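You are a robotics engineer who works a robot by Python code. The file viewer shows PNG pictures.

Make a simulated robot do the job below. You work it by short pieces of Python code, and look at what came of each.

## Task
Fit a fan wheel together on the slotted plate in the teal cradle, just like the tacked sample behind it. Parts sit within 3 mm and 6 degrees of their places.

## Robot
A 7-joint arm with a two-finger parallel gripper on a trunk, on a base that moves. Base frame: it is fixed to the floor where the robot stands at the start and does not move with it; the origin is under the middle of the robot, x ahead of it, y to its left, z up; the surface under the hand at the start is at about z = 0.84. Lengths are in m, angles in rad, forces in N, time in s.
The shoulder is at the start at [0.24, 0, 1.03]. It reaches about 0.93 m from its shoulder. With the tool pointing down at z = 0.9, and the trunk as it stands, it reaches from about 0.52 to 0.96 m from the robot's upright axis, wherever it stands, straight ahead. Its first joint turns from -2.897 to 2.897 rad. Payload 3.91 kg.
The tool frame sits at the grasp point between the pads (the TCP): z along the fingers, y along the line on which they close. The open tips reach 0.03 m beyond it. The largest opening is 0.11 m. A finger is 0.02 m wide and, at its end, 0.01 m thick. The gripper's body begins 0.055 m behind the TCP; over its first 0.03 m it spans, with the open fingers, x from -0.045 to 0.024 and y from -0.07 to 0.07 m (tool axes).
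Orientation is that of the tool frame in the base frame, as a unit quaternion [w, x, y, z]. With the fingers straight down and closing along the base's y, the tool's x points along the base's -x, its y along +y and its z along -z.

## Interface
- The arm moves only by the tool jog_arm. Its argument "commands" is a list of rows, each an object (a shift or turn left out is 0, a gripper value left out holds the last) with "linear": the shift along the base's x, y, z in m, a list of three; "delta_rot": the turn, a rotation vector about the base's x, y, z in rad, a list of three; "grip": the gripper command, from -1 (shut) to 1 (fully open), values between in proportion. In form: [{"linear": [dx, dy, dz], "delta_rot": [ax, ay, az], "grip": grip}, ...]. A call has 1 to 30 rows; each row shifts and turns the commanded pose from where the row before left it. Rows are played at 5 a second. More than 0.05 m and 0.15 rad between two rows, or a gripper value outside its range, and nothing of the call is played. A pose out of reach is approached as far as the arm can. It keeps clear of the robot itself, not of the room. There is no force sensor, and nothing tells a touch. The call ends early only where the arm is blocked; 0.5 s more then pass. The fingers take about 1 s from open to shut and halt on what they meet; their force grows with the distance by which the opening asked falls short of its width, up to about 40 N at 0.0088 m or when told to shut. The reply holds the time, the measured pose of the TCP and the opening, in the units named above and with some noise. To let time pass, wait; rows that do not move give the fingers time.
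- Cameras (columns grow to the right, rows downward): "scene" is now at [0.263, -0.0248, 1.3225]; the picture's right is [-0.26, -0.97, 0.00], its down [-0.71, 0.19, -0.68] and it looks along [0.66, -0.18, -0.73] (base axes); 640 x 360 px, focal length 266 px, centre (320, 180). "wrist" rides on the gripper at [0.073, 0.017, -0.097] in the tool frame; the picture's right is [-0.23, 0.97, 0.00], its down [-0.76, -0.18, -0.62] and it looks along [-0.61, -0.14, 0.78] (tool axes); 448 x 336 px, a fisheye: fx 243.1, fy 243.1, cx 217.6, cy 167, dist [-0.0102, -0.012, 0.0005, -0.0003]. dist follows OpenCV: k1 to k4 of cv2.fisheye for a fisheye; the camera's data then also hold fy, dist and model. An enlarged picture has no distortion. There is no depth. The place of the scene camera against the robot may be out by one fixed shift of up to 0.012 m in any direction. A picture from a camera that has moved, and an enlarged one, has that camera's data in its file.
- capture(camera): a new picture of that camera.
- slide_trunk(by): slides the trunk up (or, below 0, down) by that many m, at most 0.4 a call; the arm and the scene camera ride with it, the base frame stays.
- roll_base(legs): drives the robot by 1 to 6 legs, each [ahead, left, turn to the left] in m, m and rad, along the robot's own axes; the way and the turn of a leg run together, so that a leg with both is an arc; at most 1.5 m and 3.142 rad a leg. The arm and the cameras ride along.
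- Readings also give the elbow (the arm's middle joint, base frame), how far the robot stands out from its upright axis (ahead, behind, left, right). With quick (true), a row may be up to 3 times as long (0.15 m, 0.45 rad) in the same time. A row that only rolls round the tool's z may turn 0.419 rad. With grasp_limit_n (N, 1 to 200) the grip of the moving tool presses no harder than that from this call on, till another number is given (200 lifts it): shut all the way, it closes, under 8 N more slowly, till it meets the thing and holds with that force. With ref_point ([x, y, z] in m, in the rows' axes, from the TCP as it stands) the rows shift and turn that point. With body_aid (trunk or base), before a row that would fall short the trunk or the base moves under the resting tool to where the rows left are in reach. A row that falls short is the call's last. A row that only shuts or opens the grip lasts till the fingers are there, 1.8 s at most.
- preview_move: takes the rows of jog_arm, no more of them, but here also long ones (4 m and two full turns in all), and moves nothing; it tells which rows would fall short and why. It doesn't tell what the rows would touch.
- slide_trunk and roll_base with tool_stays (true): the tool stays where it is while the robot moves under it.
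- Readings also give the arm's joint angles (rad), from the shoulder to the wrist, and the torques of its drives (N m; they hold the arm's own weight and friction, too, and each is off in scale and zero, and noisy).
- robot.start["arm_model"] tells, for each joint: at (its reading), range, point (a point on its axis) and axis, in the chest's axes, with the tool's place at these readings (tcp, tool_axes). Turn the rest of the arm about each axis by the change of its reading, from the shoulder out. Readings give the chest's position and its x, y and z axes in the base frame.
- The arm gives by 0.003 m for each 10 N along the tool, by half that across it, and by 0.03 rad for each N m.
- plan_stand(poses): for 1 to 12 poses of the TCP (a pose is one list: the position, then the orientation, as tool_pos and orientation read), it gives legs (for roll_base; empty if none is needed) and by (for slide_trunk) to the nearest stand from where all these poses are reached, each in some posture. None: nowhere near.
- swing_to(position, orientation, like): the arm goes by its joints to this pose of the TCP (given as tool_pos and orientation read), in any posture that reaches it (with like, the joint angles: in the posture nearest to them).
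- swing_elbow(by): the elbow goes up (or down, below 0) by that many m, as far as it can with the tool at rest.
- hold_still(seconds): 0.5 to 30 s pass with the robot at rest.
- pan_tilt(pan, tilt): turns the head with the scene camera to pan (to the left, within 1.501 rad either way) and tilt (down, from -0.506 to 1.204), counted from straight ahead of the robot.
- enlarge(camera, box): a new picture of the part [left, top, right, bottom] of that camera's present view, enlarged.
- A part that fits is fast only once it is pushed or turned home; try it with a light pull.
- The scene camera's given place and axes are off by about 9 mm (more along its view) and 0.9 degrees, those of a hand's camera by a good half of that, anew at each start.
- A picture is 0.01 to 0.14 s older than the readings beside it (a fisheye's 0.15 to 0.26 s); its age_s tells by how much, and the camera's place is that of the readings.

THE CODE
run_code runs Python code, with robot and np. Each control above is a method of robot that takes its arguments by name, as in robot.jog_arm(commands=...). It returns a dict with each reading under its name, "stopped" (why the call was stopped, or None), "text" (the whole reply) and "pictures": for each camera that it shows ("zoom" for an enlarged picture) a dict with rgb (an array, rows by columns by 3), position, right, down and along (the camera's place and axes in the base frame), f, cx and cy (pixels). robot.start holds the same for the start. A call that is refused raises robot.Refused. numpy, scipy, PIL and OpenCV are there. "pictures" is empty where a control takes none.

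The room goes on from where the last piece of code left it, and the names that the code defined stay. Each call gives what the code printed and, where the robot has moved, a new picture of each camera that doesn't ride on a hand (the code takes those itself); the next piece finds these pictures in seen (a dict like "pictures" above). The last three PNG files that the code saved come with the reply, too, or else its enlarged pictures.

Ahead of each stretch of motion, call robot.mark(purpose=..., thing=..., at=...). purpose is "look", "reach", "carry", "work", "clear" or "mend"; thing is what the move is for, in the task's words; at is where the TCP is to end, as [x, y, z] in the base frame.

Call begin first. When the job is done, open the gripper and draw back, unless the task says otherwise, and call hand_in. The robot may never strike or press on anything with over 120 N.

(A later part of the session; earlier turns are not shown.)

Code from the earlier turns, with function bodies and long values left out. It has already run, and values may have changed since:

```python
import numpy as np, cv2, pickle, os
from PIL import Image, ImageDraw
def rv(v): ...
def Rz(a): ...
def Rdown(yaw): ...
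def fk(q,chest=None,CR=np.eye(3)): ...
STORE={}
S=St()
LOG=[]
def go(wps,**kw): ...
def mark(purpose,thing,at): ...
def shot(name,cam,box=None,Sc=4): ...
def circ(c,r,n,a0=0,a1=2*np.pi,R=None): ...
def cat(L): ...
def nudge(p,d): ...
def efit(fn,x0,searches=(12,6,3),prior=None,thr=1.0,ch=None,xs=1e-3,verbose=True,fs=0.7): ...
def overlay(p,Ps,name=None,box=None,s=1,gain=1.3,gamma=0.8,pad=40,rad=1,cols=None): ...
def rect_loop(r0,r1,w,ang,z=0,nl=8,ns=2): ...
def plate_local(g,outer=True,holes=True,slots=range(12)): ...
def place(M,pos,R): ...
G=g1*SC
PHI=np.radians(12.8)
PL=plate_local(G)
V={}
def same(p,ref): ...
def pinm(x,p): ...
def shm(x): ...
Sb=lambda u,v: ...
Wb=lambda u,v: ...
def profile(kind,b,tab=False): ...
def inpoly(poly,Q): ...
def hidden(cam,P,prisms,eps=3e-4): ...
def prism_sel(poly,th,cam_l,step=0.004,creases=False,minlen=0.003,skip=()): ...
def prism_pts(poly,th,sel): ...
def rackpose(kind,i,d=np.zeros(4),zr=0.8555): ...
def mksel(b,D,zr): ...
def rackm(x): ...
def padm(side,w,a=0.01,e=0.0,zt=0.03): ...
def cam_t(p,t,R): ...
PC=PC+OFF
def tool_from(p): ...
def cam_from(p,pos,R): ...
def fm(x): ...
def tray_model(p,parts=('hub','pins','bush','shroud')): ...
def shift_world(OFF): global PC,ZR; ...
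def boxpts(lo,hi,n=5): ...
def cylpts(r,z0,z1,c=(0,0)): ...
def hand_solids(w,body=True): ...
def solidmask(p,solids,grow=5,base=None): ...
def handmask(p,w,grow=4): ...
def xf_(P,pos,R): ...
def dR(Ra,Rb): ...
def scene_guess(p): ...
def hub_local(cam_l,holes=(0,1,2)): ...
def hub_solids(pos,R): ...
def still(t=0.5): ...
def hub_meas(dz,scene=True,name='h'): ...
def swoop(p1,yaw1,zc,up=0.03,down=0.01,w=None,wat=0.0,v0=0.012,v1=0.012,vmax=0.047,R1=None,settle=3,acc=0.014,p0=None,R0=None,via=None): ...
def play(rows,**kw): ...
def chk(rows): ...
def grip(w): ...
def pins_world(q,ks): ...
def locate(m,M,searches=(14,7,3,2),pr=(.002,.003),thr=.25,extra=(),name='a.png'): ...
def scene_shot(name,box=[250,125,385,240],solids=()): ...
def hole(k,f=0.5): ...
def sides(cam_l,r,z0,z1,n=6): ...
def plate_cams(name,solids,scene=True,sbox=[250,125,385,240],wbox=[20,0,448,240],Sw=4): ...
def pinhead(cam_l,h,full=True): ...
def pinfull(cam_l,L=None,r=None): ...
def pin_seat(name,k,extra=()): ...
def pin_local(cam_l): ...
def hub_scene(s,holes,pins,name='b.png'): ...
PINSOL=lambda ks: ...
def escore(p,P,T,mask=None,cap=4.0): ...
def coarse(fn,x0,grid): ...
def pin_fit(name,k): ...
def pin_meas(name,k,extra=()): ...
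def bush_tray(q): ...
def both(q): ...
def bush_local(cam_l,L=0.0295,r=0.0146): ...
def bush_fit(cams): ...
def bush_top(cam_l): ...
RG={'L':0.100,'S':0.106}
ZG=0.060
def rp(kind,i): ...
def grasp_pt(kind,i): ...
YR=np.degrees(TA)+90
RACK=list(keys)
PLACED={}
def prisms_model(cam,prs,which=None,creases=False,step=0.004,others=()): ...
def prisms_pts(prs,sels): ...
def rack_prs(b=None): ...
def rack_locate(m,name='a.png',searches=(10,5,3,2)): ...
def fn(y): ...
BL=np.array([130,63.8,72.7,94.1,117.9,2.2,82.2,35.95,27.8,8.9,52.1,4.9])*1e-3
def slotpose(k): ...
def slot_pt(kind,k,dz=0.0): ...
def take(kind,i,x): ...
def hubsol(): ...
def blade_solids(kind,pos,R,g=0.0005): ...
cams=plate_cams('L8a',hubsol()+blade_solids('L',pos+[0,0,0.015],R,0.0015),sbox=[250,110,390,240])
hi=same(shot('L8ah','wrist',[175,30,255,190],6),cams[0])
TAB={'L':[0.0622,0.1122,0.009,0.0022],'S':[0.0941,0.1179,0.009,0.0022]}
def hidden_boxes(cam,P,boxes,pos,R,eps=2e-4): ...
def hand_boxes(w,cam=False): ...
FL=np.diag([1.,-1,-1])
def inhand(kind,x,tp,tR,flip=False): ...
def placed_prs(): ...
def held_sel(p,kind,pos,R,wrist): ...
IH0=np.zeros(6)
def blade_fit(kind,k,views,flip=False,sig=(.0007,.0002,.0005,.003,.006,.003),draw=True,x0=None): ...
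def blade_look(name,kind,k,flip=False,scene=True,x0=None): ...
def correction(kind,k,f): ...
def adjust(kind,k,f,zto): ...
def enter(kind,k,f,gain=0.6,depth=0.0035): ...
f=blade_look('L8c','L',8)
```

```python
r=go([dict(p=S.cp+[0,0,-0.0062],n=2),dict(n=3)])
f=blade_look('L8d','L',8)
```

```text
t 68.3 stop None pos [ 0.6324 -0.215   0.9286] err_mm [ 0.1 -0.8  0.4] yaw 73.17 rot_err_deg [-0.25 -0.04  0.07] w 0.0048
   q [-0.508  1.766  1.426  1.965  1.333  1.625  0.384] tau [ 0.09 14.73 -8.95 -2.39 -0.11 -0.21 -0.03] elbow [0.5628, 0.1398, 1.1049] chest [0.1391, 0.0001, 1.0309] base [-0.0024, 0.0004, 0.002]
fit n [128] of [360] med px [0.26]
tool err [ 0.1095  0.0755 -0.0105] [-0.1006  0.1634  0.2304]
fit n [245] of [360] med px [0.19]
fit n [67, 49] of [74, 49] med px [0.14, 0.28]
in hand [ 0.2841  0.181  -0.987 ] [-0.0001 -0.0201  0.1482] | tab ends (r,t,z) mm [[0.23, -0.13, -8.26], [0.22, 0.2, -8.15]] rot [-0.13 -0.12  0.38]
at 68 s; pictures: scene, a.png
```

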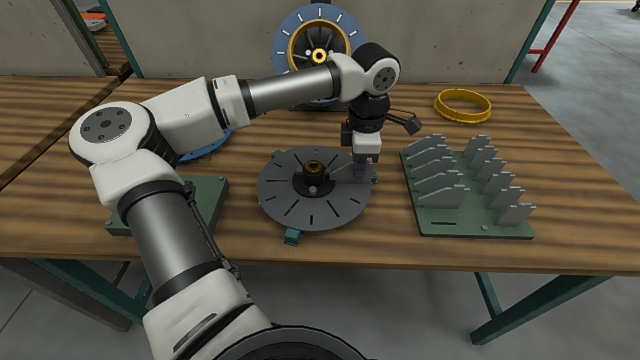

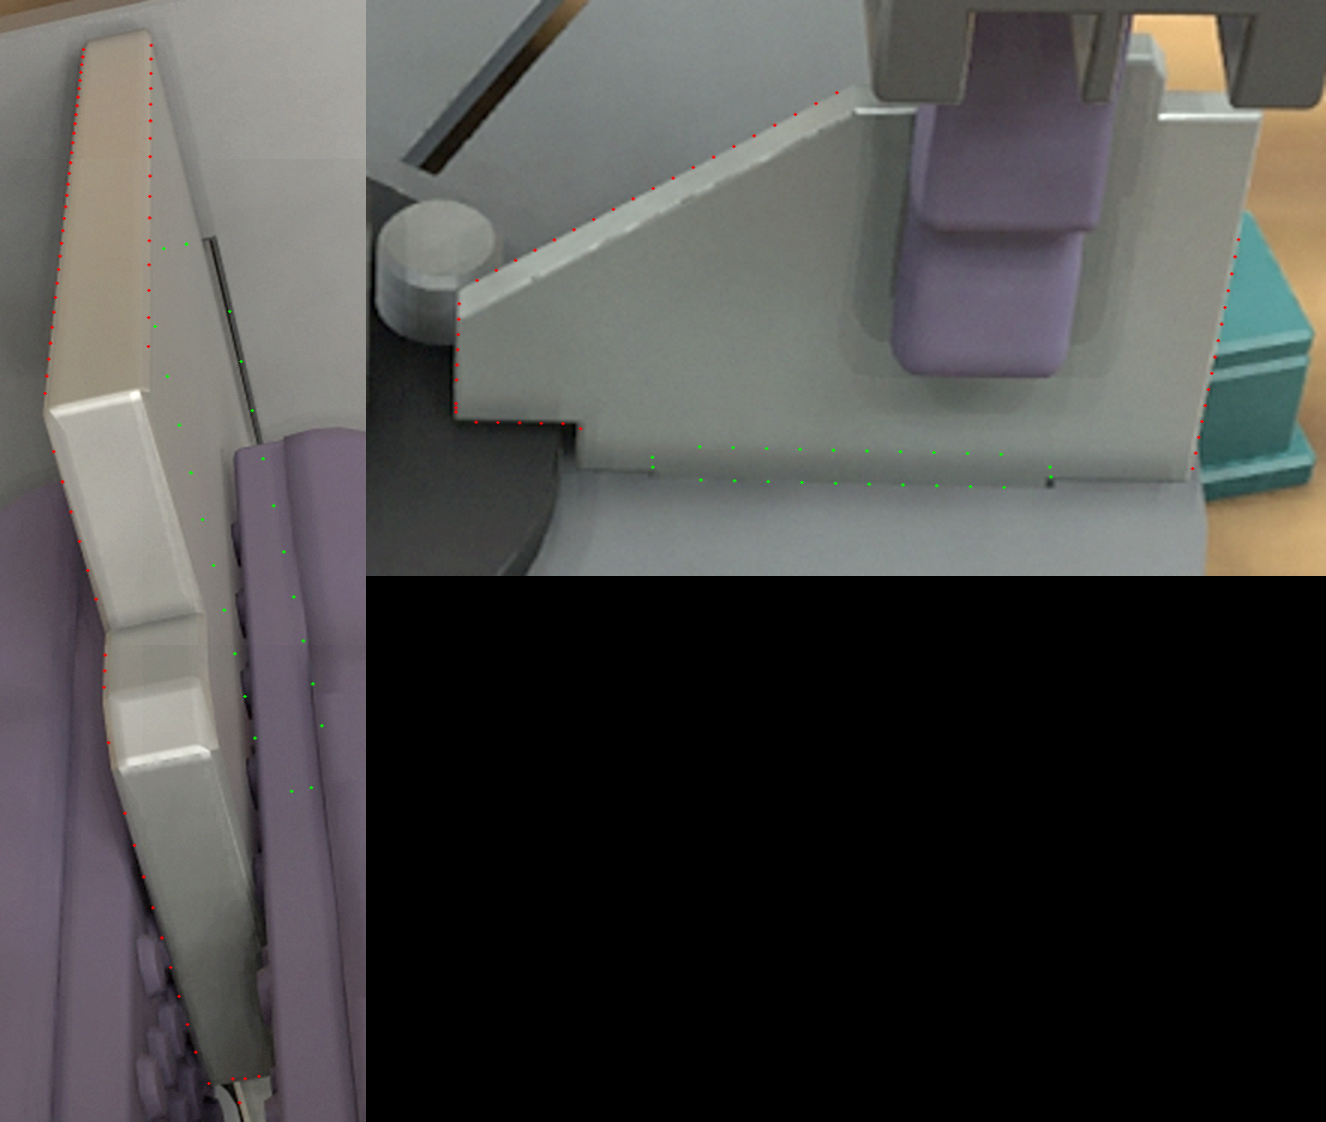

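```python
NAME={'L':'long blade','S':'short blade'}
def release_and_reach(kind0,k0,kind,i,yaw=None):
    PLACED[k0]=(kind0,slotpose(k0))
    mark('clear',NAME[kind0],S.cp+[0,0,0.055]); play(grip(0.018))
    g=grasp_pt(kind,i); mark('reach',NAME[kind],g)
    rows=swoop(g+[0.0005,0.0003,0.052],yaw or YR,0.995,up=0.052,down=0.006,settle=0)
    if not chk(rows): raise RuntimeError('reach')
    run_rows(rows)
    m=shot('r_%s%d'%(kind,i),'wrist',[20,0,448,240],4); q,x=rack_locate(m,'b.png'); V['r_%s%d'%(kind,i)]=q; return x
def run_rows(rows,settle=3):
    if len(rows)+settle<=30: return play(rows+[{'linear':[0,0,0]}]*settle)
    play(rows); still(0.6)
IHY=np.radians(0.25)
def take(kind,i,x):
    tgt=grasp_pt(kind,i)-x[:3]; mark('reach',NAME[kind],tgt)
    R1=Rdown(np.radians(YR))if abs(S.yaw-YR)<90 else S.cR
    go([dict(p=np.r_[tgt[:2],S.cp[2]-0.015],n=1),dict(p=tgt+[0,0,0.012],n=1),dict(p=tgt,n=1),dict(w=0.0,n=1)])
    RACK.remove((kind,i))
def carry(kind,k,yaw,flip=False,zc=1.03):
    mark('carry',NAME[kind],slot_pt(kind,k))
    rows=swoop(slot_pt(kind,k,0.0145)+[-0.0002,0,0],yaw+0.1,zc,up=0.08,down=0.072,v0=0.01,v1=0.007,acc=0.01,settle=0)
    if not chk(rows): raise RuntimeError('reach')
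    run_rows(rows)
    return blade_look('%s%da'%(kind,k),kind,k,flip)
IH0=np.array([0.0002,0.0001,-0.0006,0.001,-0.001,0.0045])
x=release_and_reach('L',8,'L',1)
```

```text
t 69.3 stop None pos [ 0.6323 -0.2129  0.927 ] err_mm [-0.   1.3 -1.2] yaw 73.17 rot_err_deg [-0.25 -0.04  0.07] w 0.0175
   q [-0.508  1.765  1.428  1.967  1.335  1.623  0.384] tau [-0.03 14.47 -8.79 -2.13 -0.16 -0.13 -0.01] elbow [0.5683, 0.141, 1.1027] chest [0.1391, 0.0001, 1.0309] base [-0.0024, 0.0004, 0.002]
8 rows: every row is in reach
t 71.6 stop None pos [ 0.5247 -0.3811  0.9669] err_mm [-0.9 -1.8  1.6] yaw 72.85 rot_err_deg [0.09 0.07 0.05] w 0.0175
   q [-0.035  1.895  1.452  1.831  1.225  1.599  0.052] tau [-0.31 14.86 -8.86 -2.56 -0.19 -0.12  0.02] elbow [0.581, -0.0222, 1.1495] chest [0.1392, 0.0001, 1.0309] base [-0.0024, 0.0004, 0.002]
fit n [315] of [576] med px [0.29]
tool err mm [-0.9162 -0.5739  0.2104] deg [0.0244 0.1941 0.1409]
at 72 s; pictures: scene, b.png
```

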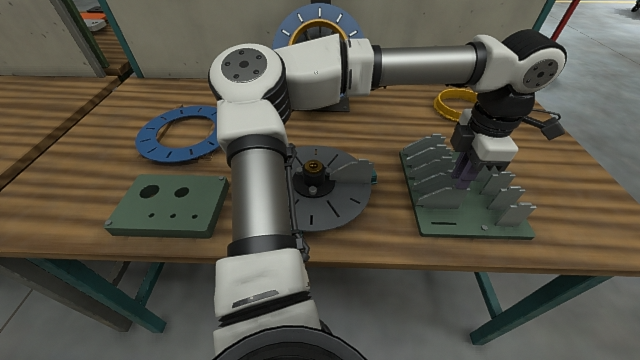

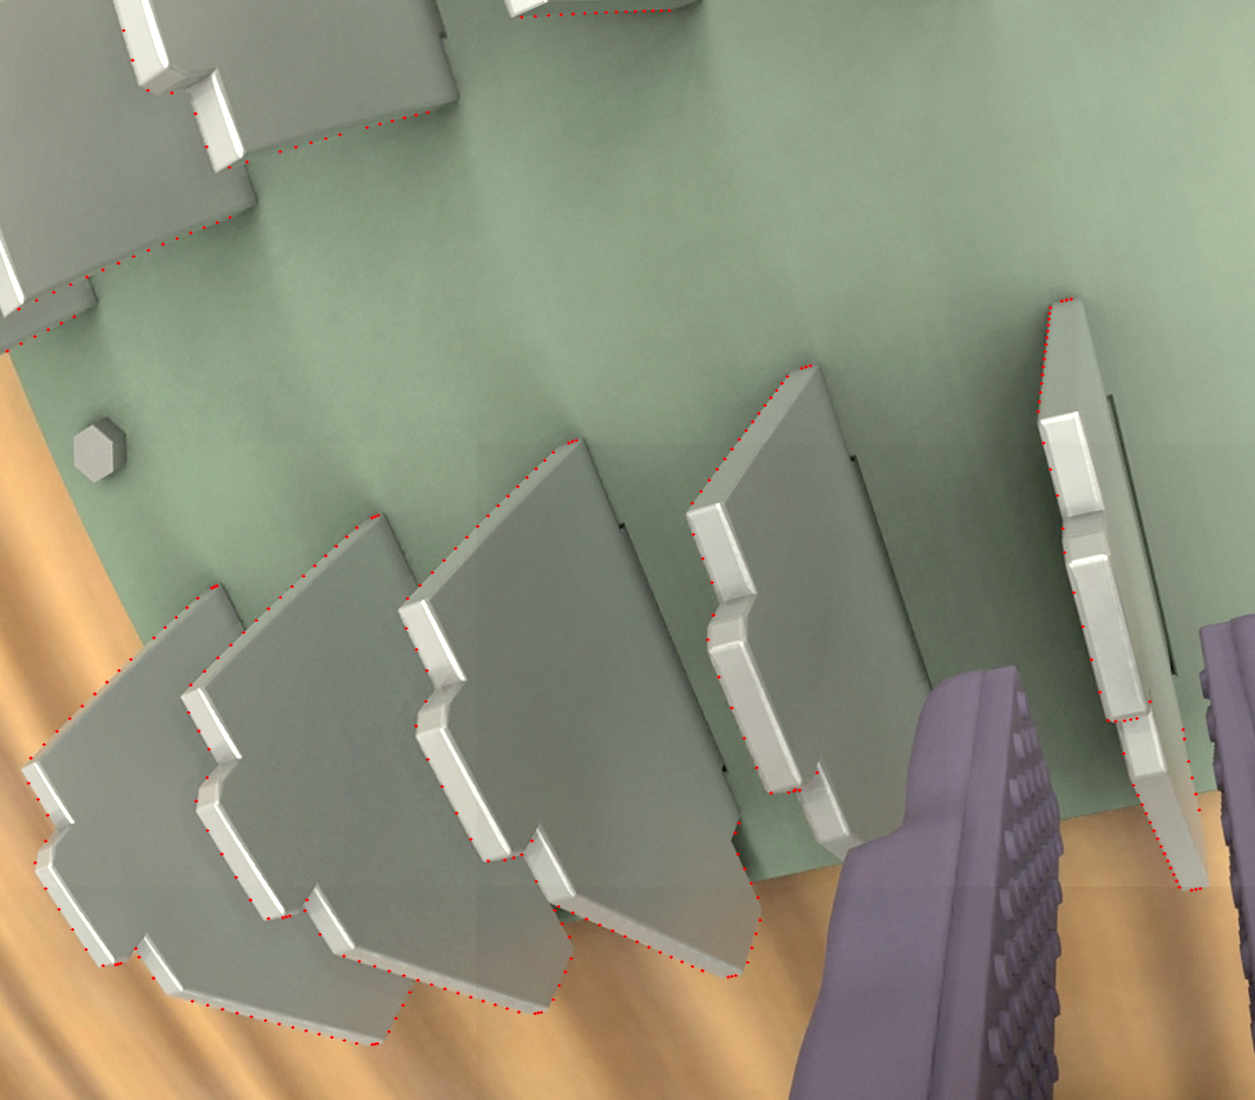

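```python
take('L',1,x)
f=carry('L',10,132.8,zc=1.025)
```

```text
t 73.3 stop None pos [ 0.5254 -0.3789  0.913 ] err_mm [-0.6  0.1 -0.1] yaw 72.85 rot_err_deg [0.09 0.07 0.05] w 0.0048
   q [-0.035  1.827  1.527  1.874  1.311  1.538  0.031] tau [ 0.02 15.24 -8.95 -2.73 -0.1  -0.12  0.  ] elbow [0.591, -0.0213, 1.1223] chest [0.1405, -0.0, 1.0298] base [-0.0024, 0.0004, 0.002]
14 rows: every row is in reach
t 76.8 stop None pos [ 0.7291 -0.1909  0.942 ] err_mm [-0.1  1.2 -0.9] yaw 132.71 rot_err_deg [-0.32  0.14 -0.19] w 0.0048
   q [-0.485  1.878  1.55   1.66   1.262  1.562 -0.351] tau [-0.04 17.7  -9.59 -3.11 -0.23 -0.05  0.02] elbow [0.5593, 0.1279, 1.1385] chest [0.1406, -0.0, 1.0298] base [-0.0024, 0.0004, 0.002]
fit n [81] of [360] med px [0.31]
tool err [ 1.5516  0.7178 -1.7002] [-0.219   0.1539  0.0975]
fit n [217] of [360] med px [0.2]
fit n [83, 62] of [94, 62] med px [0.2, 0.26]
in hand [ 0.4169  0.1552 -0.3652] [0.0931 0.1487 0.1188] | tab ends (r,t,z) mm [[1.06, 1.07, 4.03], [1.06, 1.14, 4.21]] rot [-0.17 -0.2   0.08]
at 77 s; pictures: scene, a.png
```

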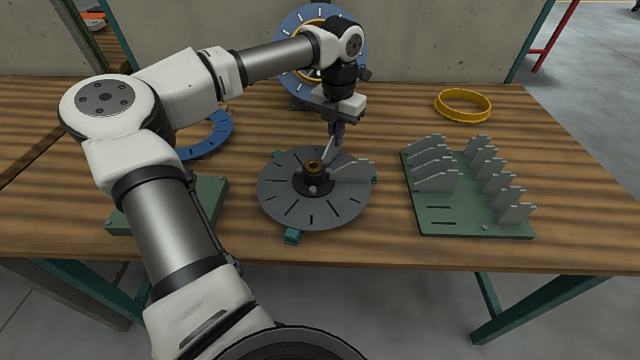

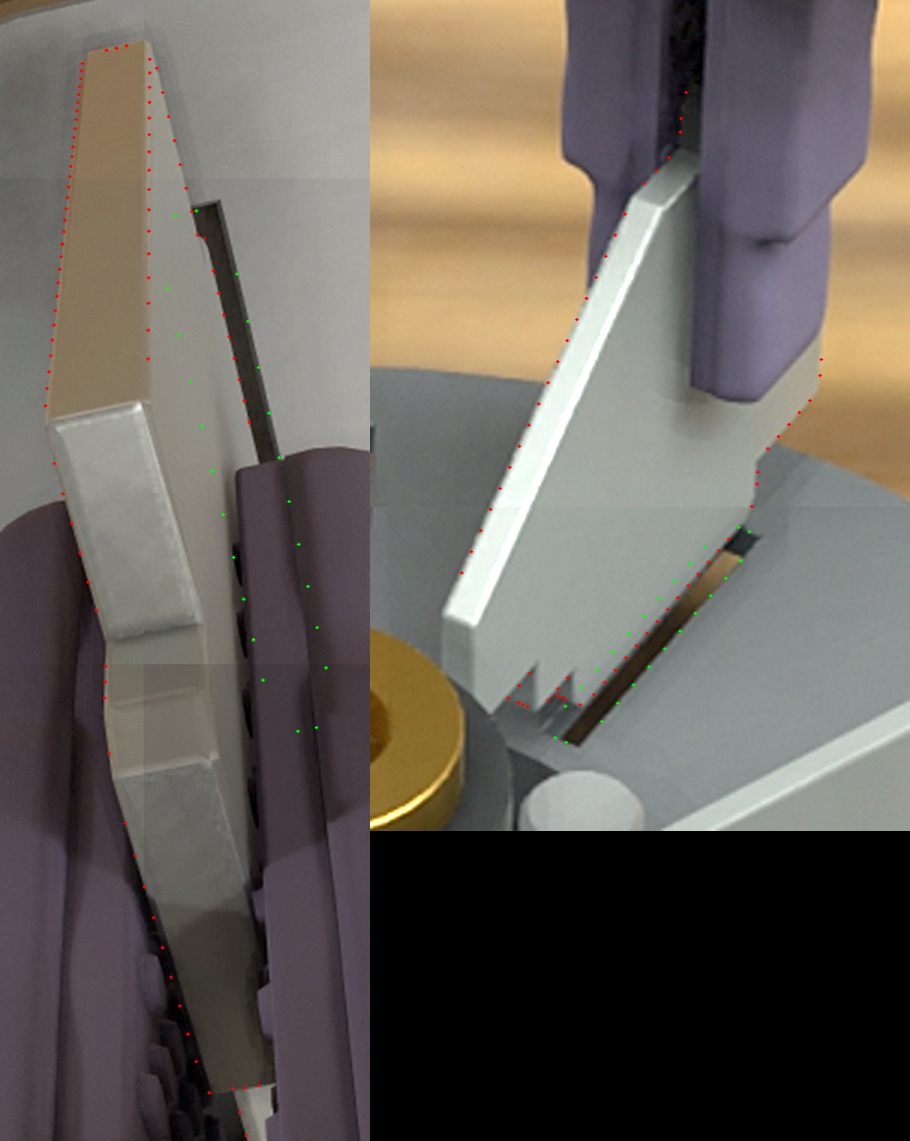

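```python
PLD=cat(sum([rect_loop(G[0],G[1],G[4],k*np.pi/6,nl=18,ns=3) if k%2==0 else rect_loop(G[2],G[3],G[4],k*np.pi/6,nl=10,ns=3) for k in range(12)],[])+[circ([0,0,0],G[8],96)+(0,)])
def plate_visible(p,prs,wrist,tp,tR,w):
    M=place(PLD,PC,Rz(PHI)); cam=np.array(p['position'])
    fat=[(pl,th+0.0008,ps,R) for pl,th,ps,R in prs]
    h=hidden(cam,M[0],fat,eps=-1e-3)|hidden_boxes(cam,M[0],hand_boxes(w,not wrist),tp,tR)
    for kk in PLACED:
        L=(M[0]-PC)@Rz(PHI+kk*np.pi/6); h|=(np.abs(L[:,1])<0.004)&(L[:,0]>0)
    return tuple(a[~h] for a in M)
def blade_look(name,kind,k,flip=False,scene=True,x0=None,reuse=False):
    get=(lambda n,*a:STORE[n]) if reuse else shot
    w=get(name+'w','wrist',[20,0,448,240],4); hi=get(name+'h','wrist',[175,30,255,190],6)
    q=cam_from(w,S.cp,S.cR); hm=handmask(q,S.w); q['mask']=solidmask(q,hubsol(),base=hm); hi=dict(hi); hi['mask']=None
    tp,tR=S.cp.copy(),S.cR.copy(); ih=IH0
    def held(): return [(profile(kind,BL,tab=True),BL[11])+inhand(kind,ih,tp,tR,flip)]
    x=np.zeros(6)
    for se in ((12,6),(3,2)):
        q_=cam_from(q,tp,tR); M=plate_visible(q_,held()+placed_prs(),True,tp,tR,S.w)
        x=efit(lambda x:[(cam_from(q,S.cp+x[:3],rv(x[3:])@S.cR),)+M],x,se,prior=lambda x:x/np.r_[[.003]*3,[.005]*3],thr=.5,verbose=se[0]==3)
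        tp,tR=S.cp+x[:3],rv(x[3:])@S.cR
    S.tp,S.tR=tp,tR; print('tool err',(x[:3]*1e3).round(2),np.degrees(x[3:]).round(2),'sd',(efit.sd[:3]*1e3).round(2)); q=cam_from(q,tp,tR); hi=cam_from(hi,tp,tR); V[name+'w']=q; V[name+'h']=hi
    overlay(q,M[0][efit.E[0][2]],'b.png',s=0.7,gain=2,box=[200,0,1600,960])
    views=[hi]
    if scene:
        s=scene_guess(get(name+'s','scene',[245,110,390,240],6)); s['mask']=solidmask(s,hubsol()); Ms=plate_visible(s,held()+placed_prs(),False,tp,tR,S.w)
        y=efit(lambda y:[(nudge(s,y),)+Ms],np.zeros(6),(8,4,2),prior=lambda y:y/np.r_[[.001]*3,[.003]*3]); s=nudge(s,y); V[name+'s']=s; views.append(s)
    return blade_fit(kind,k,views,flip,x0=x0)
f=blade_look('L10a','L',10,reuse=True)
def adjust(kind,k,f,zto,gain=0.85):
    d,a,z=correction(kind,k,f)
    return go([dict(p=S.cp+d*gain+[0,0,zto-z],R=Rz(a*gain)@S.cR,n=1),dict(n=3)])
adjust('L',10,f,0.002)
f=blade_look('L10b','L',10)
```

```text
fit n [135] of [160] med px [0.23]
tool err [ 1.63  0.73 -1.75] [-0.21  0.19  0.1 ] sd [0.2  0.08 0.12]
fit n [394] of [405] med px [0.19]
fit n [83, 62] of [94, 62] med px [0.2, 0.27]
in hand [ 0.4037  0.1558 -0.3416] [0.0904 0.1631 0.1079] | tab ends (r,t,z) mm [[1.05, 1.1, 3.97], [1.05, 1.18, 4.13]] rot [-0.19 -0.18  0.09]
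t 77.7 stop None pos [ 0.7273 -0.191   0.9402] err_mm [-0.6  1.1 -0.7] yaw 132.71 rot_err_deg [-0.21  0.09 -0.11] w 0.0048
   q [-0.489  1.876  1.552  1.669  1.262  1.559 -0.354] tau [ 0.18 17.27 -9.64 -2.94 -0.16 -0.08 -0.03] elbow [0.561, 0.1309, 1.1398] chest [0.1406, -0.0, 1.0298] base [-0.0024, 0.0004, 0.002]
fit n [138] of [161] med px [0.24]
tool err [ 1.09  1.22 -1.33] [-0.21  0.16  0.15] sd [0.2  0.08 0.11]
fit n [386] of [401] med px [0.2]
fit n [81, 62] of [94, 62] med px [0.2, 0.26]
in hand [ 0.3655  0.1152 -0.1093] [0.0867 0.3073 0.1654] | tab ends (r,t,z) mm [[-0.4, 0.17, 2.08], [-0.4, 0.18, 2.38]] rot [-0.17 -0.35  0.01]
at 78 s; pictures: scene, b.png, a.png
```

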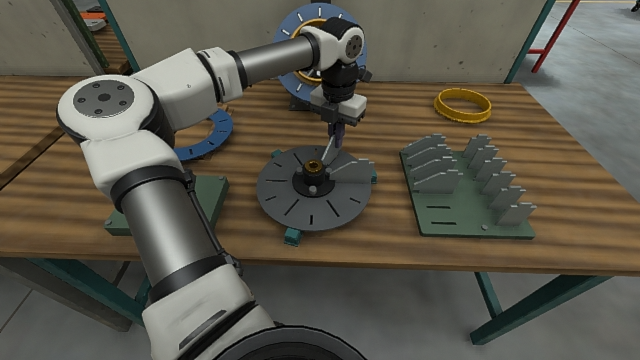

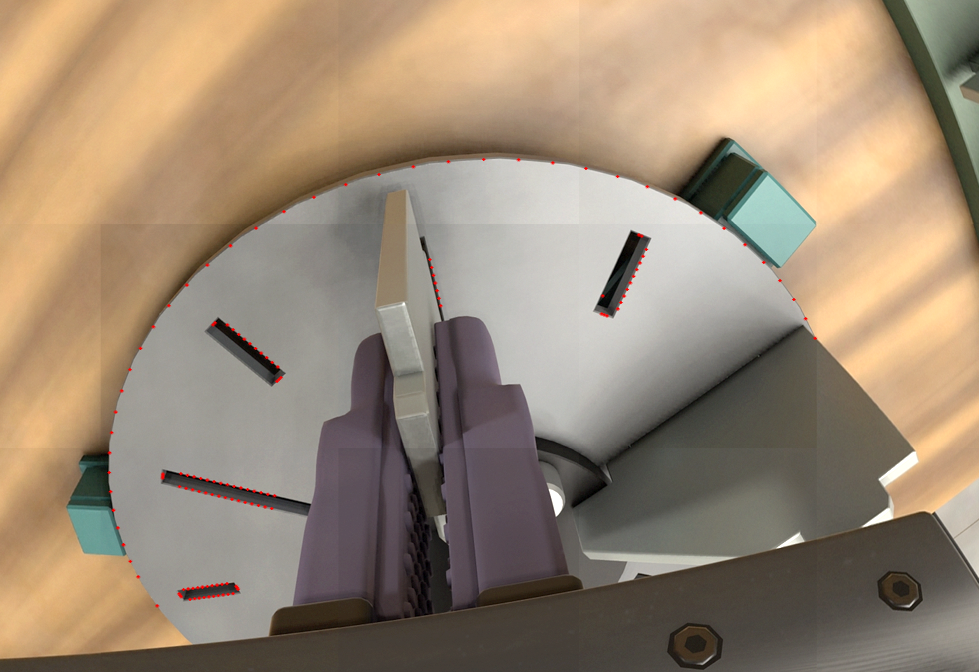

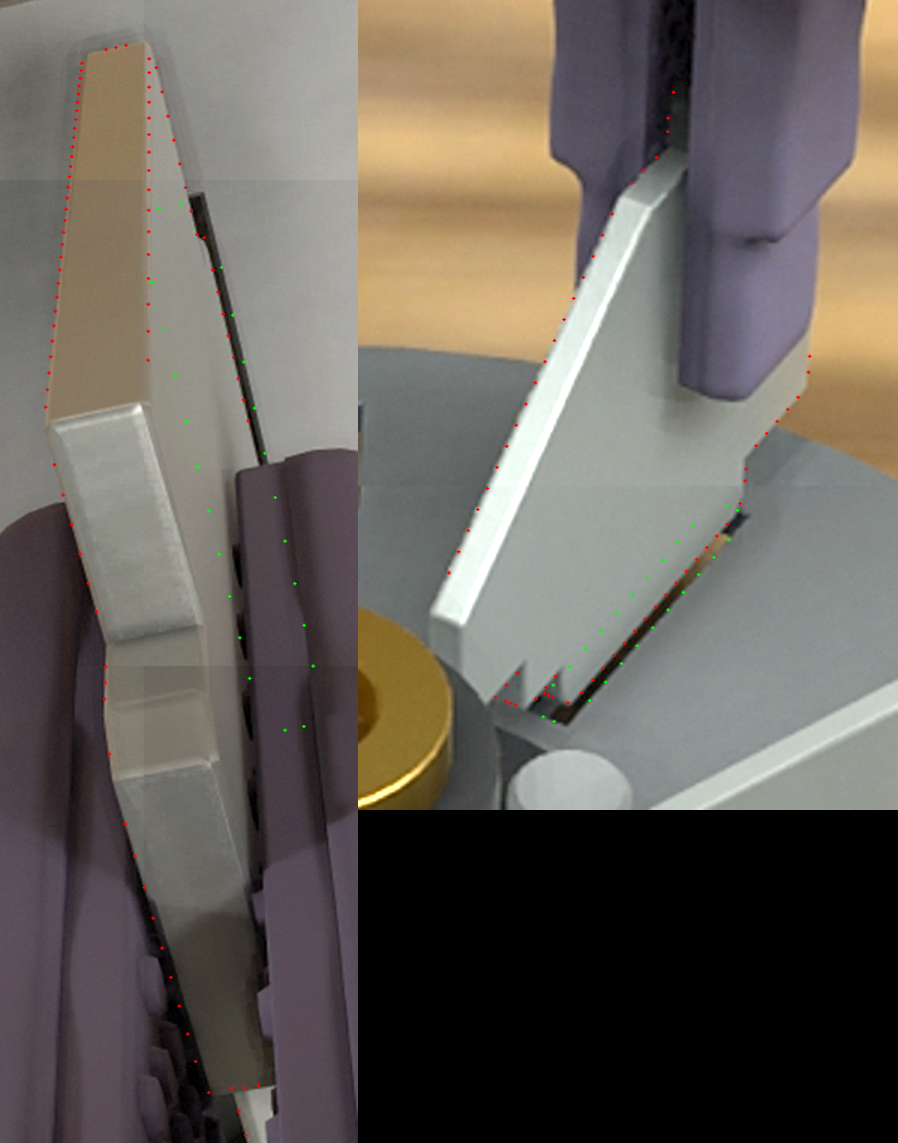

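```python
def insert(kind,k,f,flip=False,gain=0.6,depth=0.004):
    d,a,z=correction(kind,k,f); z0=S.pos[2]; c0=S.cp[2]
    p1=S.cp+d*gain+[0,0,-max(z-0.0012,0.0003)]; p2=np.r_[p1[:2],c0-z-depth]; p3=np.r_[p1[:2],c0-z-0.0093]
    mark('work',NAME[kind],p3)
    go([dict(p=p1,R=Rz(a*gain)@S.cR,n=1),dict(p=p2,n=2)])
    lag=(S.pos[2]-z0)-(S.cp[2]-c0); print('lag mm',lag*1e3)
    if lag>0.0022:
        still(0.5); print('NOT ENTERED?'); return blade_look('%s%dx'%(kind,k),kind,k,flip,x0=f['x'])
    go([dict(p=p3,n=2),dict(n=3)])
    return blade_look('%s%dd'%(kind,k),kind,k,flip,x0=f['x'])
f=insert('L',10,f)
```

```text
t 78.6 stop None pos [ 0.7281 -0.1915  0.9354] err_mm [0.1 0.8 0.6] yaw 132.71 rot_err_deg [-0.11  0.05 -0.1 ] w 0.0048
   q [-0.487  1.869  1.559  1.67   1.271  1.552 -0.358] tau [ 0.16 17.17 -9.59 -2.46 -0.18 -0.2  -0.04] elbow [0.5612, 0.133, 1.1349] chest [0.1407, -0.0001, 1.0298] base [-0.0024, 0.0004, 0.002]
lag mm 1.281539374777374
t 79.7 stop None pos [ 0.7269 -0.1914  0.9296] err_mm [-1.1  0.9  0.1] yaw 132.71 rot_err_deg [-0.21  0.09 -0.1 ] w 0.0048
   q [-0.487  1.864  1.566  1.674  1.276  1.545 -0.36 ] tau [ 0.03 17.31 -9.67 -3.14 -0.15 -0.08 -0.04] elbow [0.5584, 0.133, 1.134] chest [0.1406, -0.0, 1.0298] base [-0.0024, 0.0004, 0.002]
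fit n [112] of [134] med px [0.18]
tool err [ 1.44  0.67 -0.64] [-0.15  0.16  0.17] sd [0.21 0.08 0.1 ]
fit n [367] of [381] med px [0.2]
fit n [77, 34] of [85, 34] med px [0.22, 0.3]
in hand [ 0.3872  0.1576 -0.3927] [0.1146 0.0301 0.1104] | tab ends (r,t,z) mm [[0.12, -0.05, -8.12], [0.12, 0.01, -8.1]] rot [-0.11 -0.03  0.07]
at 80 s; pictures: scene, b.png, a.png
```

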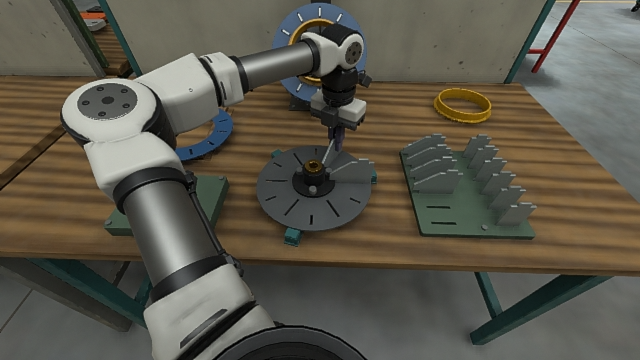

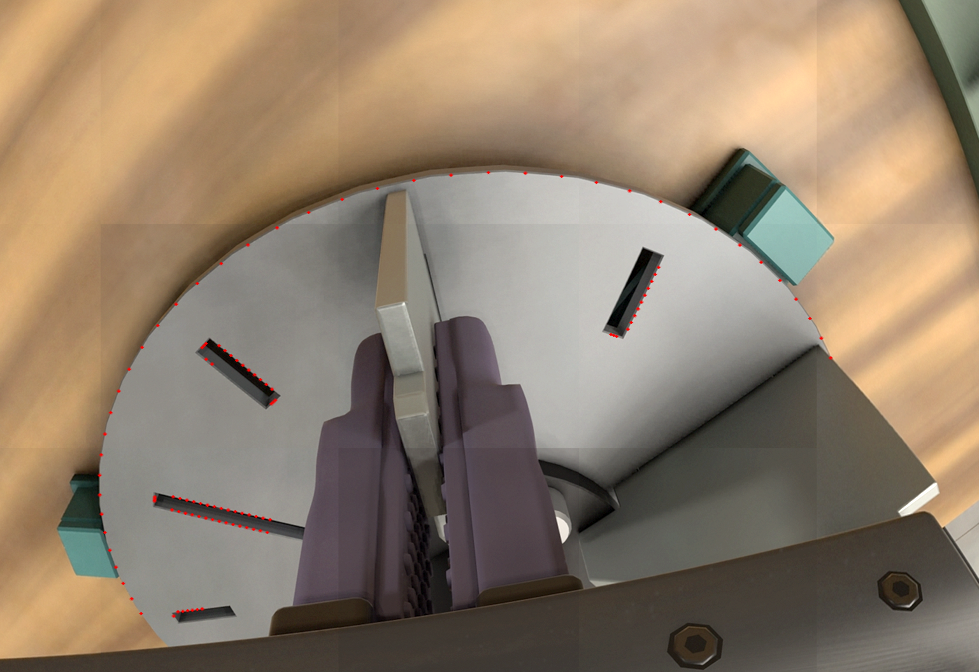

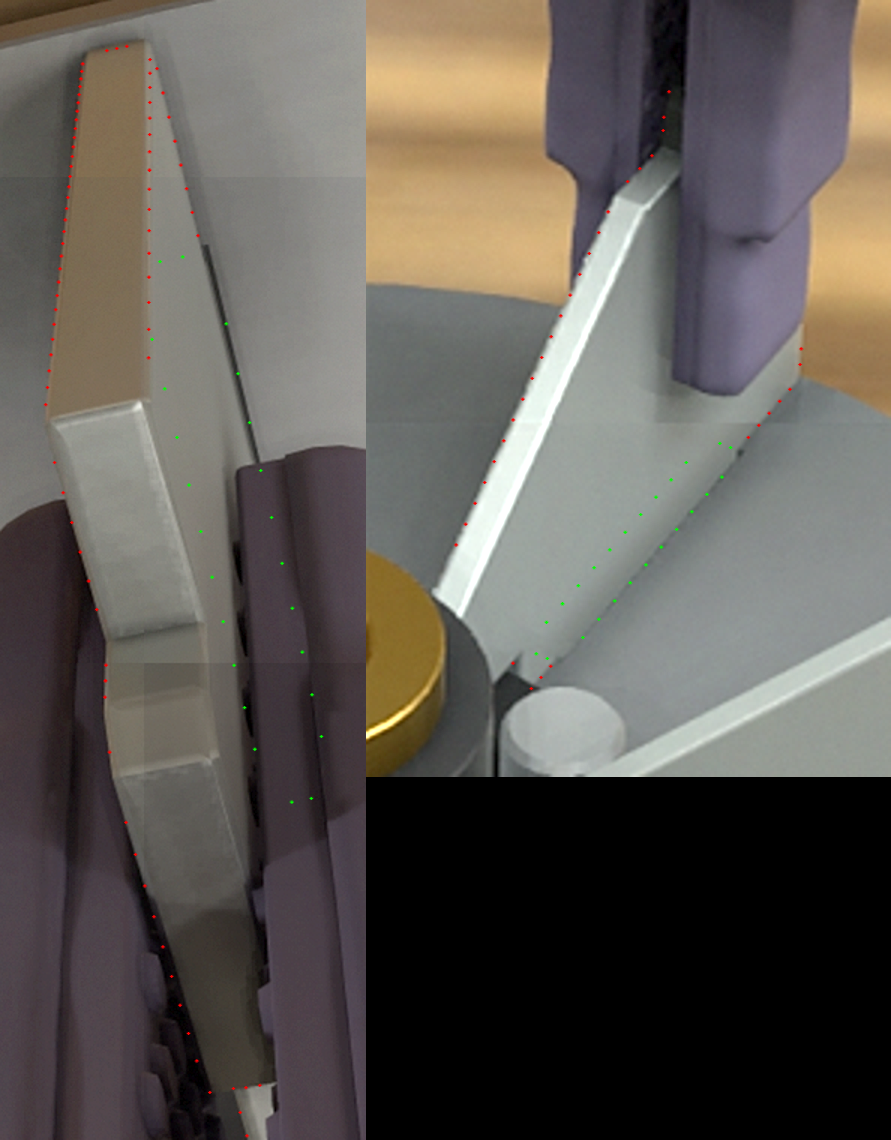

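```python
IH0=np.array([0.0003,0.00014,-0.0004,0.0015,0.001,0.003])
def fetch(kind0,k0,kind,i):
    x=release_and_reach(kind0,k0,kind,i)
    assert np.abs(x[:3]).max()<0.003 and len(efit.rr[0])>30 and np.median(np.abs(efit.rr[0]))<0.7
    take(kind,i,x); assert 0.003<S.w<0.0065
def carry(kind,k,yaw,flip=False,zc=1.025,pre=(0,0,0)):
    mark('carry',NAME[kind],slot_pt(kind,k))
    rows=swoop(slot_pt(kind,k,0.0145)-np.array(pre)*1e-3,yaw+0.05,zc,up=0.08,down=0.072,v0=0.01,v1=0.007,acc=0.01,settle=0)
    if not chk(rows): raise RuntimeError('reach')
    run_rows(rows)
    return blade_look('%s%da'%(kind,k),kind,k,flip)
fetch('L',10,'L',2)
f=carry('L',0,192.8,pre=(1.2,0.7,-0.3))
```

```text
t 80.5 stop None pos [ 0.727  -0.1914  0.9297] err_mm [-1.   0.9  0.2] yaw 132.71 rot_err_deg [-0.21  0.09 -0.1 ] w 0.0178
   q [-0.487  1.864  1.566  1.674  1.276  1.545 -0.36 ] tau [ 0.09 16.72 -8.83 -2.4  -0.13 -0.12 -0.01] elbow [0.5584, 0.133, 1.134] chest [0.1405, -0.0, 1.0299] base [-0.0024, 0.0004, 0.002]
11 rows: every row is in reach
t 83.4 stop None pos [ 0.5646 -0.3926  0.9653] err_mm [-1.2 -0.9  0. ] yaw 73.01 rot_err_deg [0.25 0.04 0.21] w 0.0178
   q [-0.009  1.88   1.48   1.696  1.253  1.621  0.157] tau [-0.38 15.87 -8.87 -2.92 -0.2  -0.17 -0.03] elbow [0.5813, -0.0317, 1.1399] chest [0.1405, -0.0, 1.0298] base [-0.0024, 0.0004, 0.002]
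fit n [240] of [530] med px [0.3]
tool err mm [ 0.2518 -0.6162  0.121 ] deg [0.1081 0.1346 0.3068]
t 85.1 stop None pos [ 0.5647 -0.3916  0.9123] err_mm [-0.4 -0.2 -0.9] yaw 73.01 rot_err_deg [ 0.23 -0.12  0.21] w 0.005
   q [-0.012  1.819  1.552  1.747  1.325  1.55   0.134] tau [-0.18 16.49 -8.72 -2.08 -0.27 -0.02 -0.05] elbow [0.5895, -0.0309, 1.1178] chest [0.1405, -0.0001, 1.0298] base [-0.0024, 0.0004, 0.002]
22 rows: every row is in reach
t 90.2 stop None pos [ 0.757  -0.0973  0.9422] err_mm [-0.8 -0.  -1. ] yaw -167.26 rot_err_deg [ 0.34  0.04 -0.11] w 0.005
   q [-0.665  1.864  1.536  1.653  1.279  1.585 -1.216] tau [ 0.05 17.91 -9.55 -3.24 -0.18 -0.08 -0.02] elbow [0.5332, 0.1829, 1.1355] chest [0.1407, -0.0, 1.0299] base [-0.0024, 0.0004, 0.002]
fit n [140] of [162] med px [0.19]
tool err [ 1.08  0.53 -0.97] [ 0.25 -0.06  0.13] sd [0.12 0.18 0.11]
fit n [352] of [358] med px [0.19]
fit n [87, 51] of [93, 51] med px [0.42, 0.42]
in hand [-0.0662  0.143  -0.7226] [0.0906 0.3736 0.3555] | tab ends (r,t,z) mm [[0.36, 0.22, 5.23], [0.36, 0.07, 5.66]] rot [ 0.33 -0.49 -0.17]
at 90 s; pictures: scene, b.png, a.png
```

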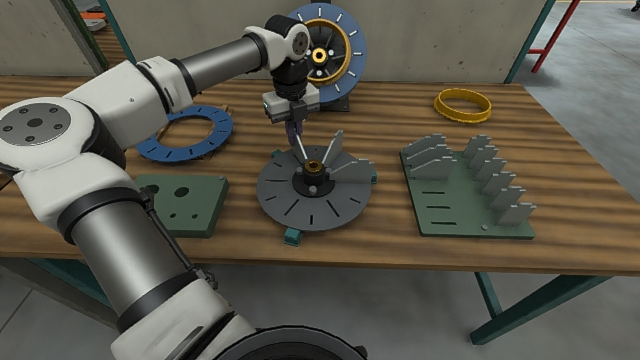

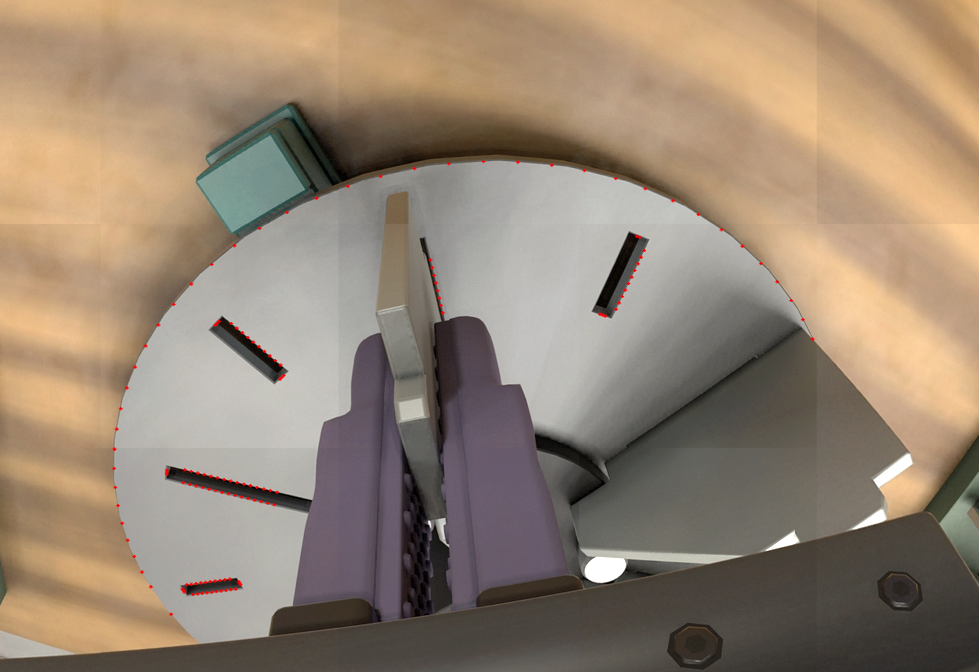

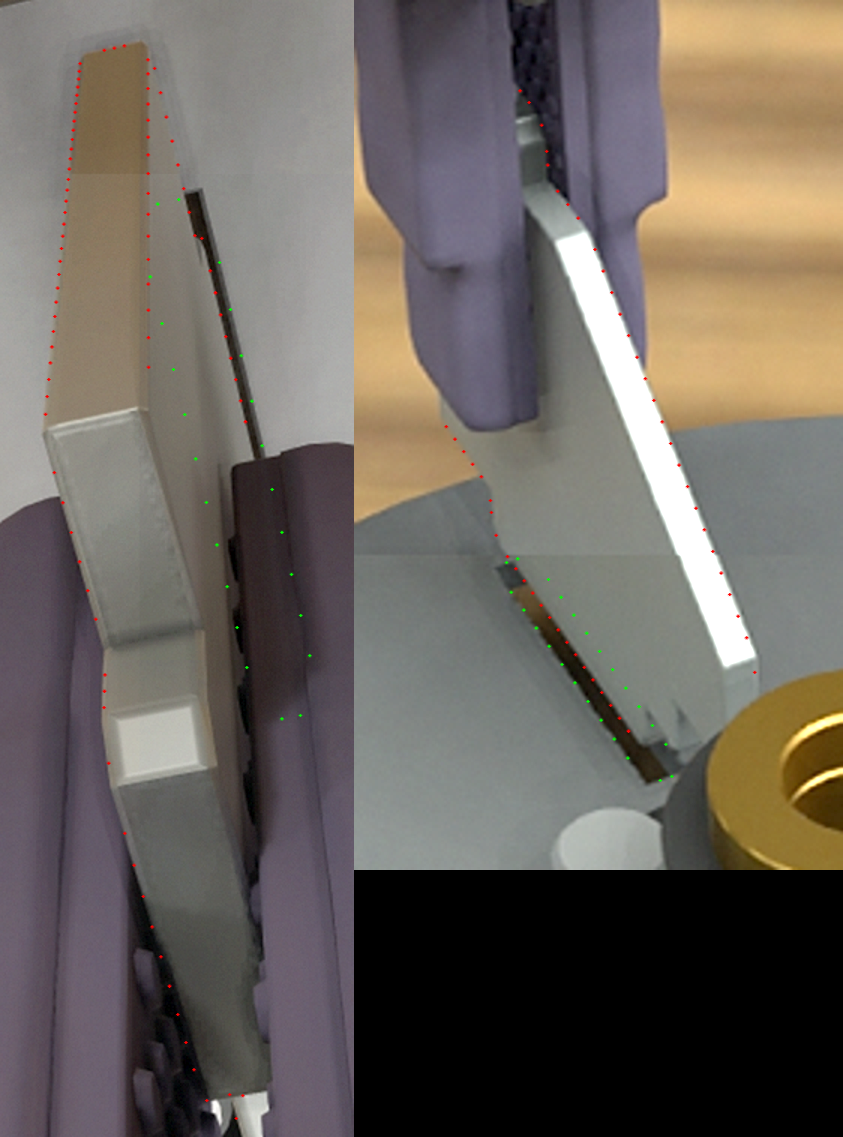

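```python
f=insert('L',0,f)
```

```text
t 91.2 stop None pos [ 0.7562 -0.0977  0.9352] err_mm [-1.4 -0.3  1.3] yaw -167.26 rot_err_deg [ 0.34  0.04 -0.21] w 0.005
   q [-0.667  1.854  1.548  1.662  1.292  1.571 -1.22 ] tau [ 0.15 17.29 -9.62 -2.79 -0.14 -0.08 -0.03] elbow [0.5316, 0.1843, 1.1314] chest [0.1407, -0.0, 1.0299] base [-0.0024, 0.0004, 0.002]
lag mm 2.2317143026375774
t 91.7 stop None pos [ 0.7561 -0.0976  0.9353] err_mm [-1.5 -0.2  1.4] yaw -167.26 rot_err_deg [ 0.34  0.04 -0.21] w 0.005
   q [-0.667  1.854  1.548  1.663  1.292  1.571 -1.222] tau [-0.02 17.51 -9.52 -2.54 -0.28 -0.07  0.01] elbow [0.5355, 0.1849, 1.1316] chest [0.1407, -0.0, 1.0299] base [-0.0024, 0.0004, 0.002]
NOT ENTERED?
fit n [123] of [147] med px [0.16]
tool err [ 1.21  0.44 -0.62] [ 0.27 -0.09  0.03] sd [0.11 0.2  0.1 ]
fit n [330] of [336] med px [0.2]
fit n [79, 33] of [84, 33] med px [0.48, 0.32]
in hand [-0.3446  0.0827 -0.3707] [0.0377 0.6751 0.3401] | tab ends (r,t,z) mm [[0.38, 0.04, -4.22], [0.38, -0.1, -3.5]] rot [ 0.29 -0.82 -0.16]
at 92 s; pictures: scene, b.png, a.png
```

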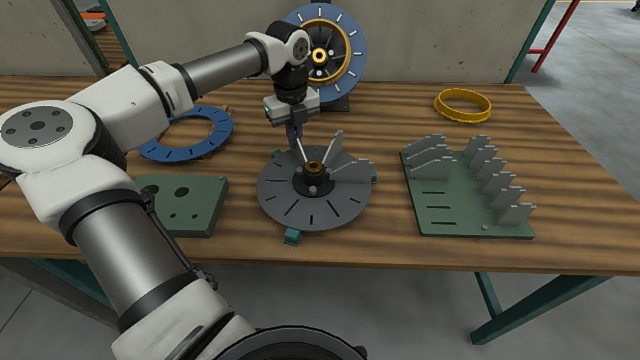

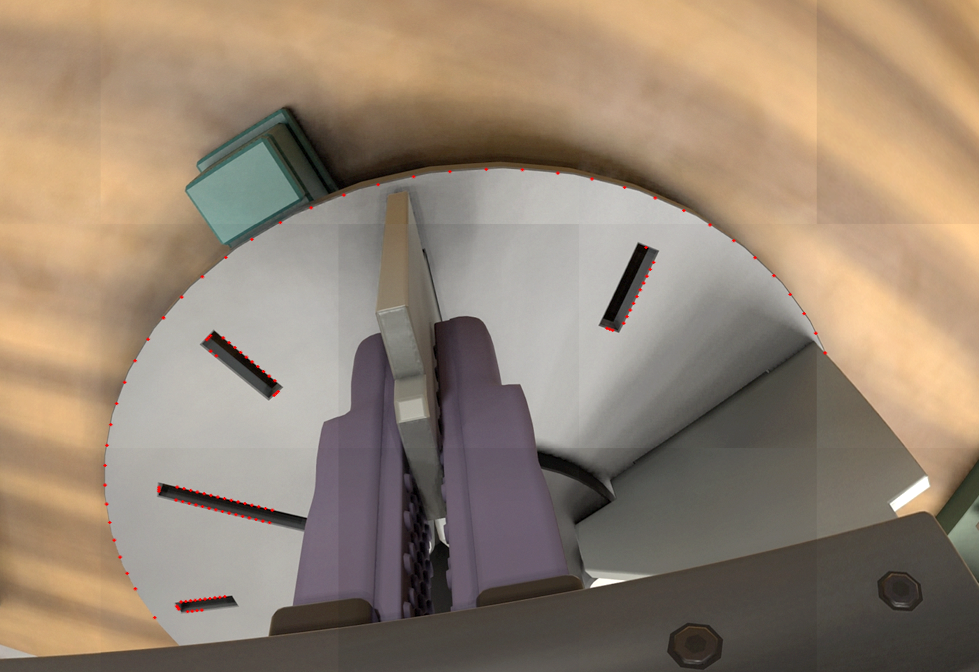

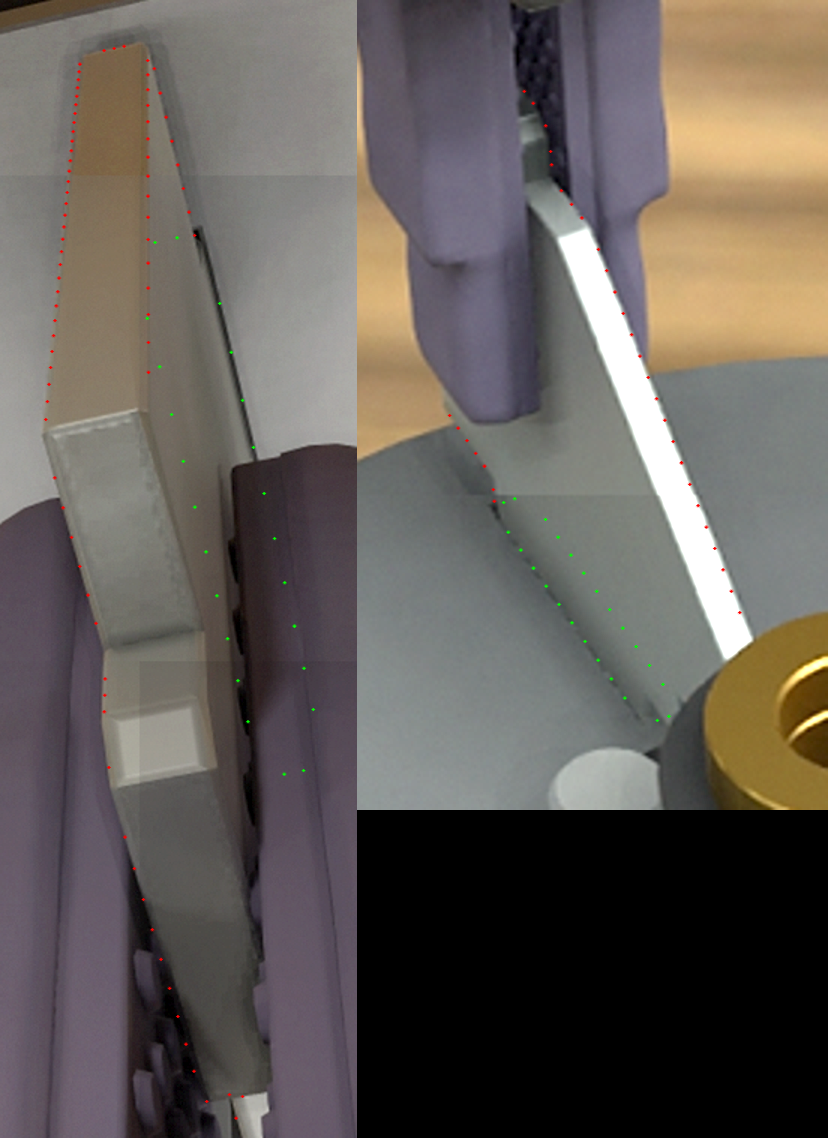

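```python
def fkz(): return fk(S.q,np.array([0.14,0,1.03]))[0][2]
def insert(kind,k,f,flip=False,gain=0.6,depth=0.004):
    d,a,z=correction(kind,k,f); z=f['ends'][:,2].mean(); z0=fkz(); c0=S.cp[2]; ch0=S.r['trunk travel left (down, up)'][1]
    p1=S.cp+d*gain+[0,0,-max(z-0.0012,0.0003)]; p2=np.r_[p1[:2],c0-z-depth]; p3=np.r_[p1[:2],c0-z-0.0093]
    mark('work',NAME[kind],p3)
    go([dict(p=p1,R=Rz(a*gain)@S.cR,n=1),dict(p=p2,n=2)])
    lag=(fkz()-z0)-(S.cp[2]-c0); print('lag mm',lag*1e3)
    if lag>0.002:
        still(0.5); print('NOT ENTERED?'); return blade_look('%s%dx'%(kind,k),kind,k,flip,x0=f['x'])
    go([dict(p=p3,n=2),dict(n=3)])
    return blade_look('%s%dd'%(kind,k),kind,k,flip,x0=f['x'])
for l in LOG[-3:]: print(fk(l['joint angles'])[0],l['tool_pos'])
go([dict(p=S.cp+[0,0,-0.0055],n=2),dict(n=3)])
f=blade_look('L0d','L',0,x0=f['x'])
```

```text
[ 0.757  -0.0975  0.9436] [0.757, -0.0973, 0.9422]
[ 0.7572 -0.0969  0.9346] [0.7562, -0.0977, 0.9352]
[ 0.7569 -0.0971  0.9345] [0.7561, -0.0976, 0.9353]
t 92.7 stop None pos [ 0.7583 -0.0973  0.9287] err_mm [0.7 0.1 0.3] yaw -167.26 rot_err_deg [ 0.34  0.04 -0.21] w 0.005
   q [-0.665  1.847  1.555  1.663  1.297  1.566 -1.22 ] tau [ 0.04 17.26 -9.25 -2.45 -0.19 -0.14 -0.03] elbow [0.5351, 0.1868, 1.1293] chest [0.1406, -0.0, 1.03] base [-0.0024, 0.0004, 0.002]
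fit n [118] of [134] med px [0.15]
tool err [1.56 0.56 0.09] [0.26 0.04 0.03] sd [0.11 0.19 0.1 ]
fit n [332] of [335] med px [0.19]
fit n [79, 30] of [84, 30] med px [0.41, 0.38]
in hand [-0.5028  0.0621 -0.322 ] [0.1243 0.5103 0.3661] | tab ends (r,t,z) mm [[0.24, 0.24, -8.87], [0.24, 0.08, -8.41]] rot [ 0.39 -0.53 -0.18]
at 93 s; pictures: scene, b.png, a.png
```

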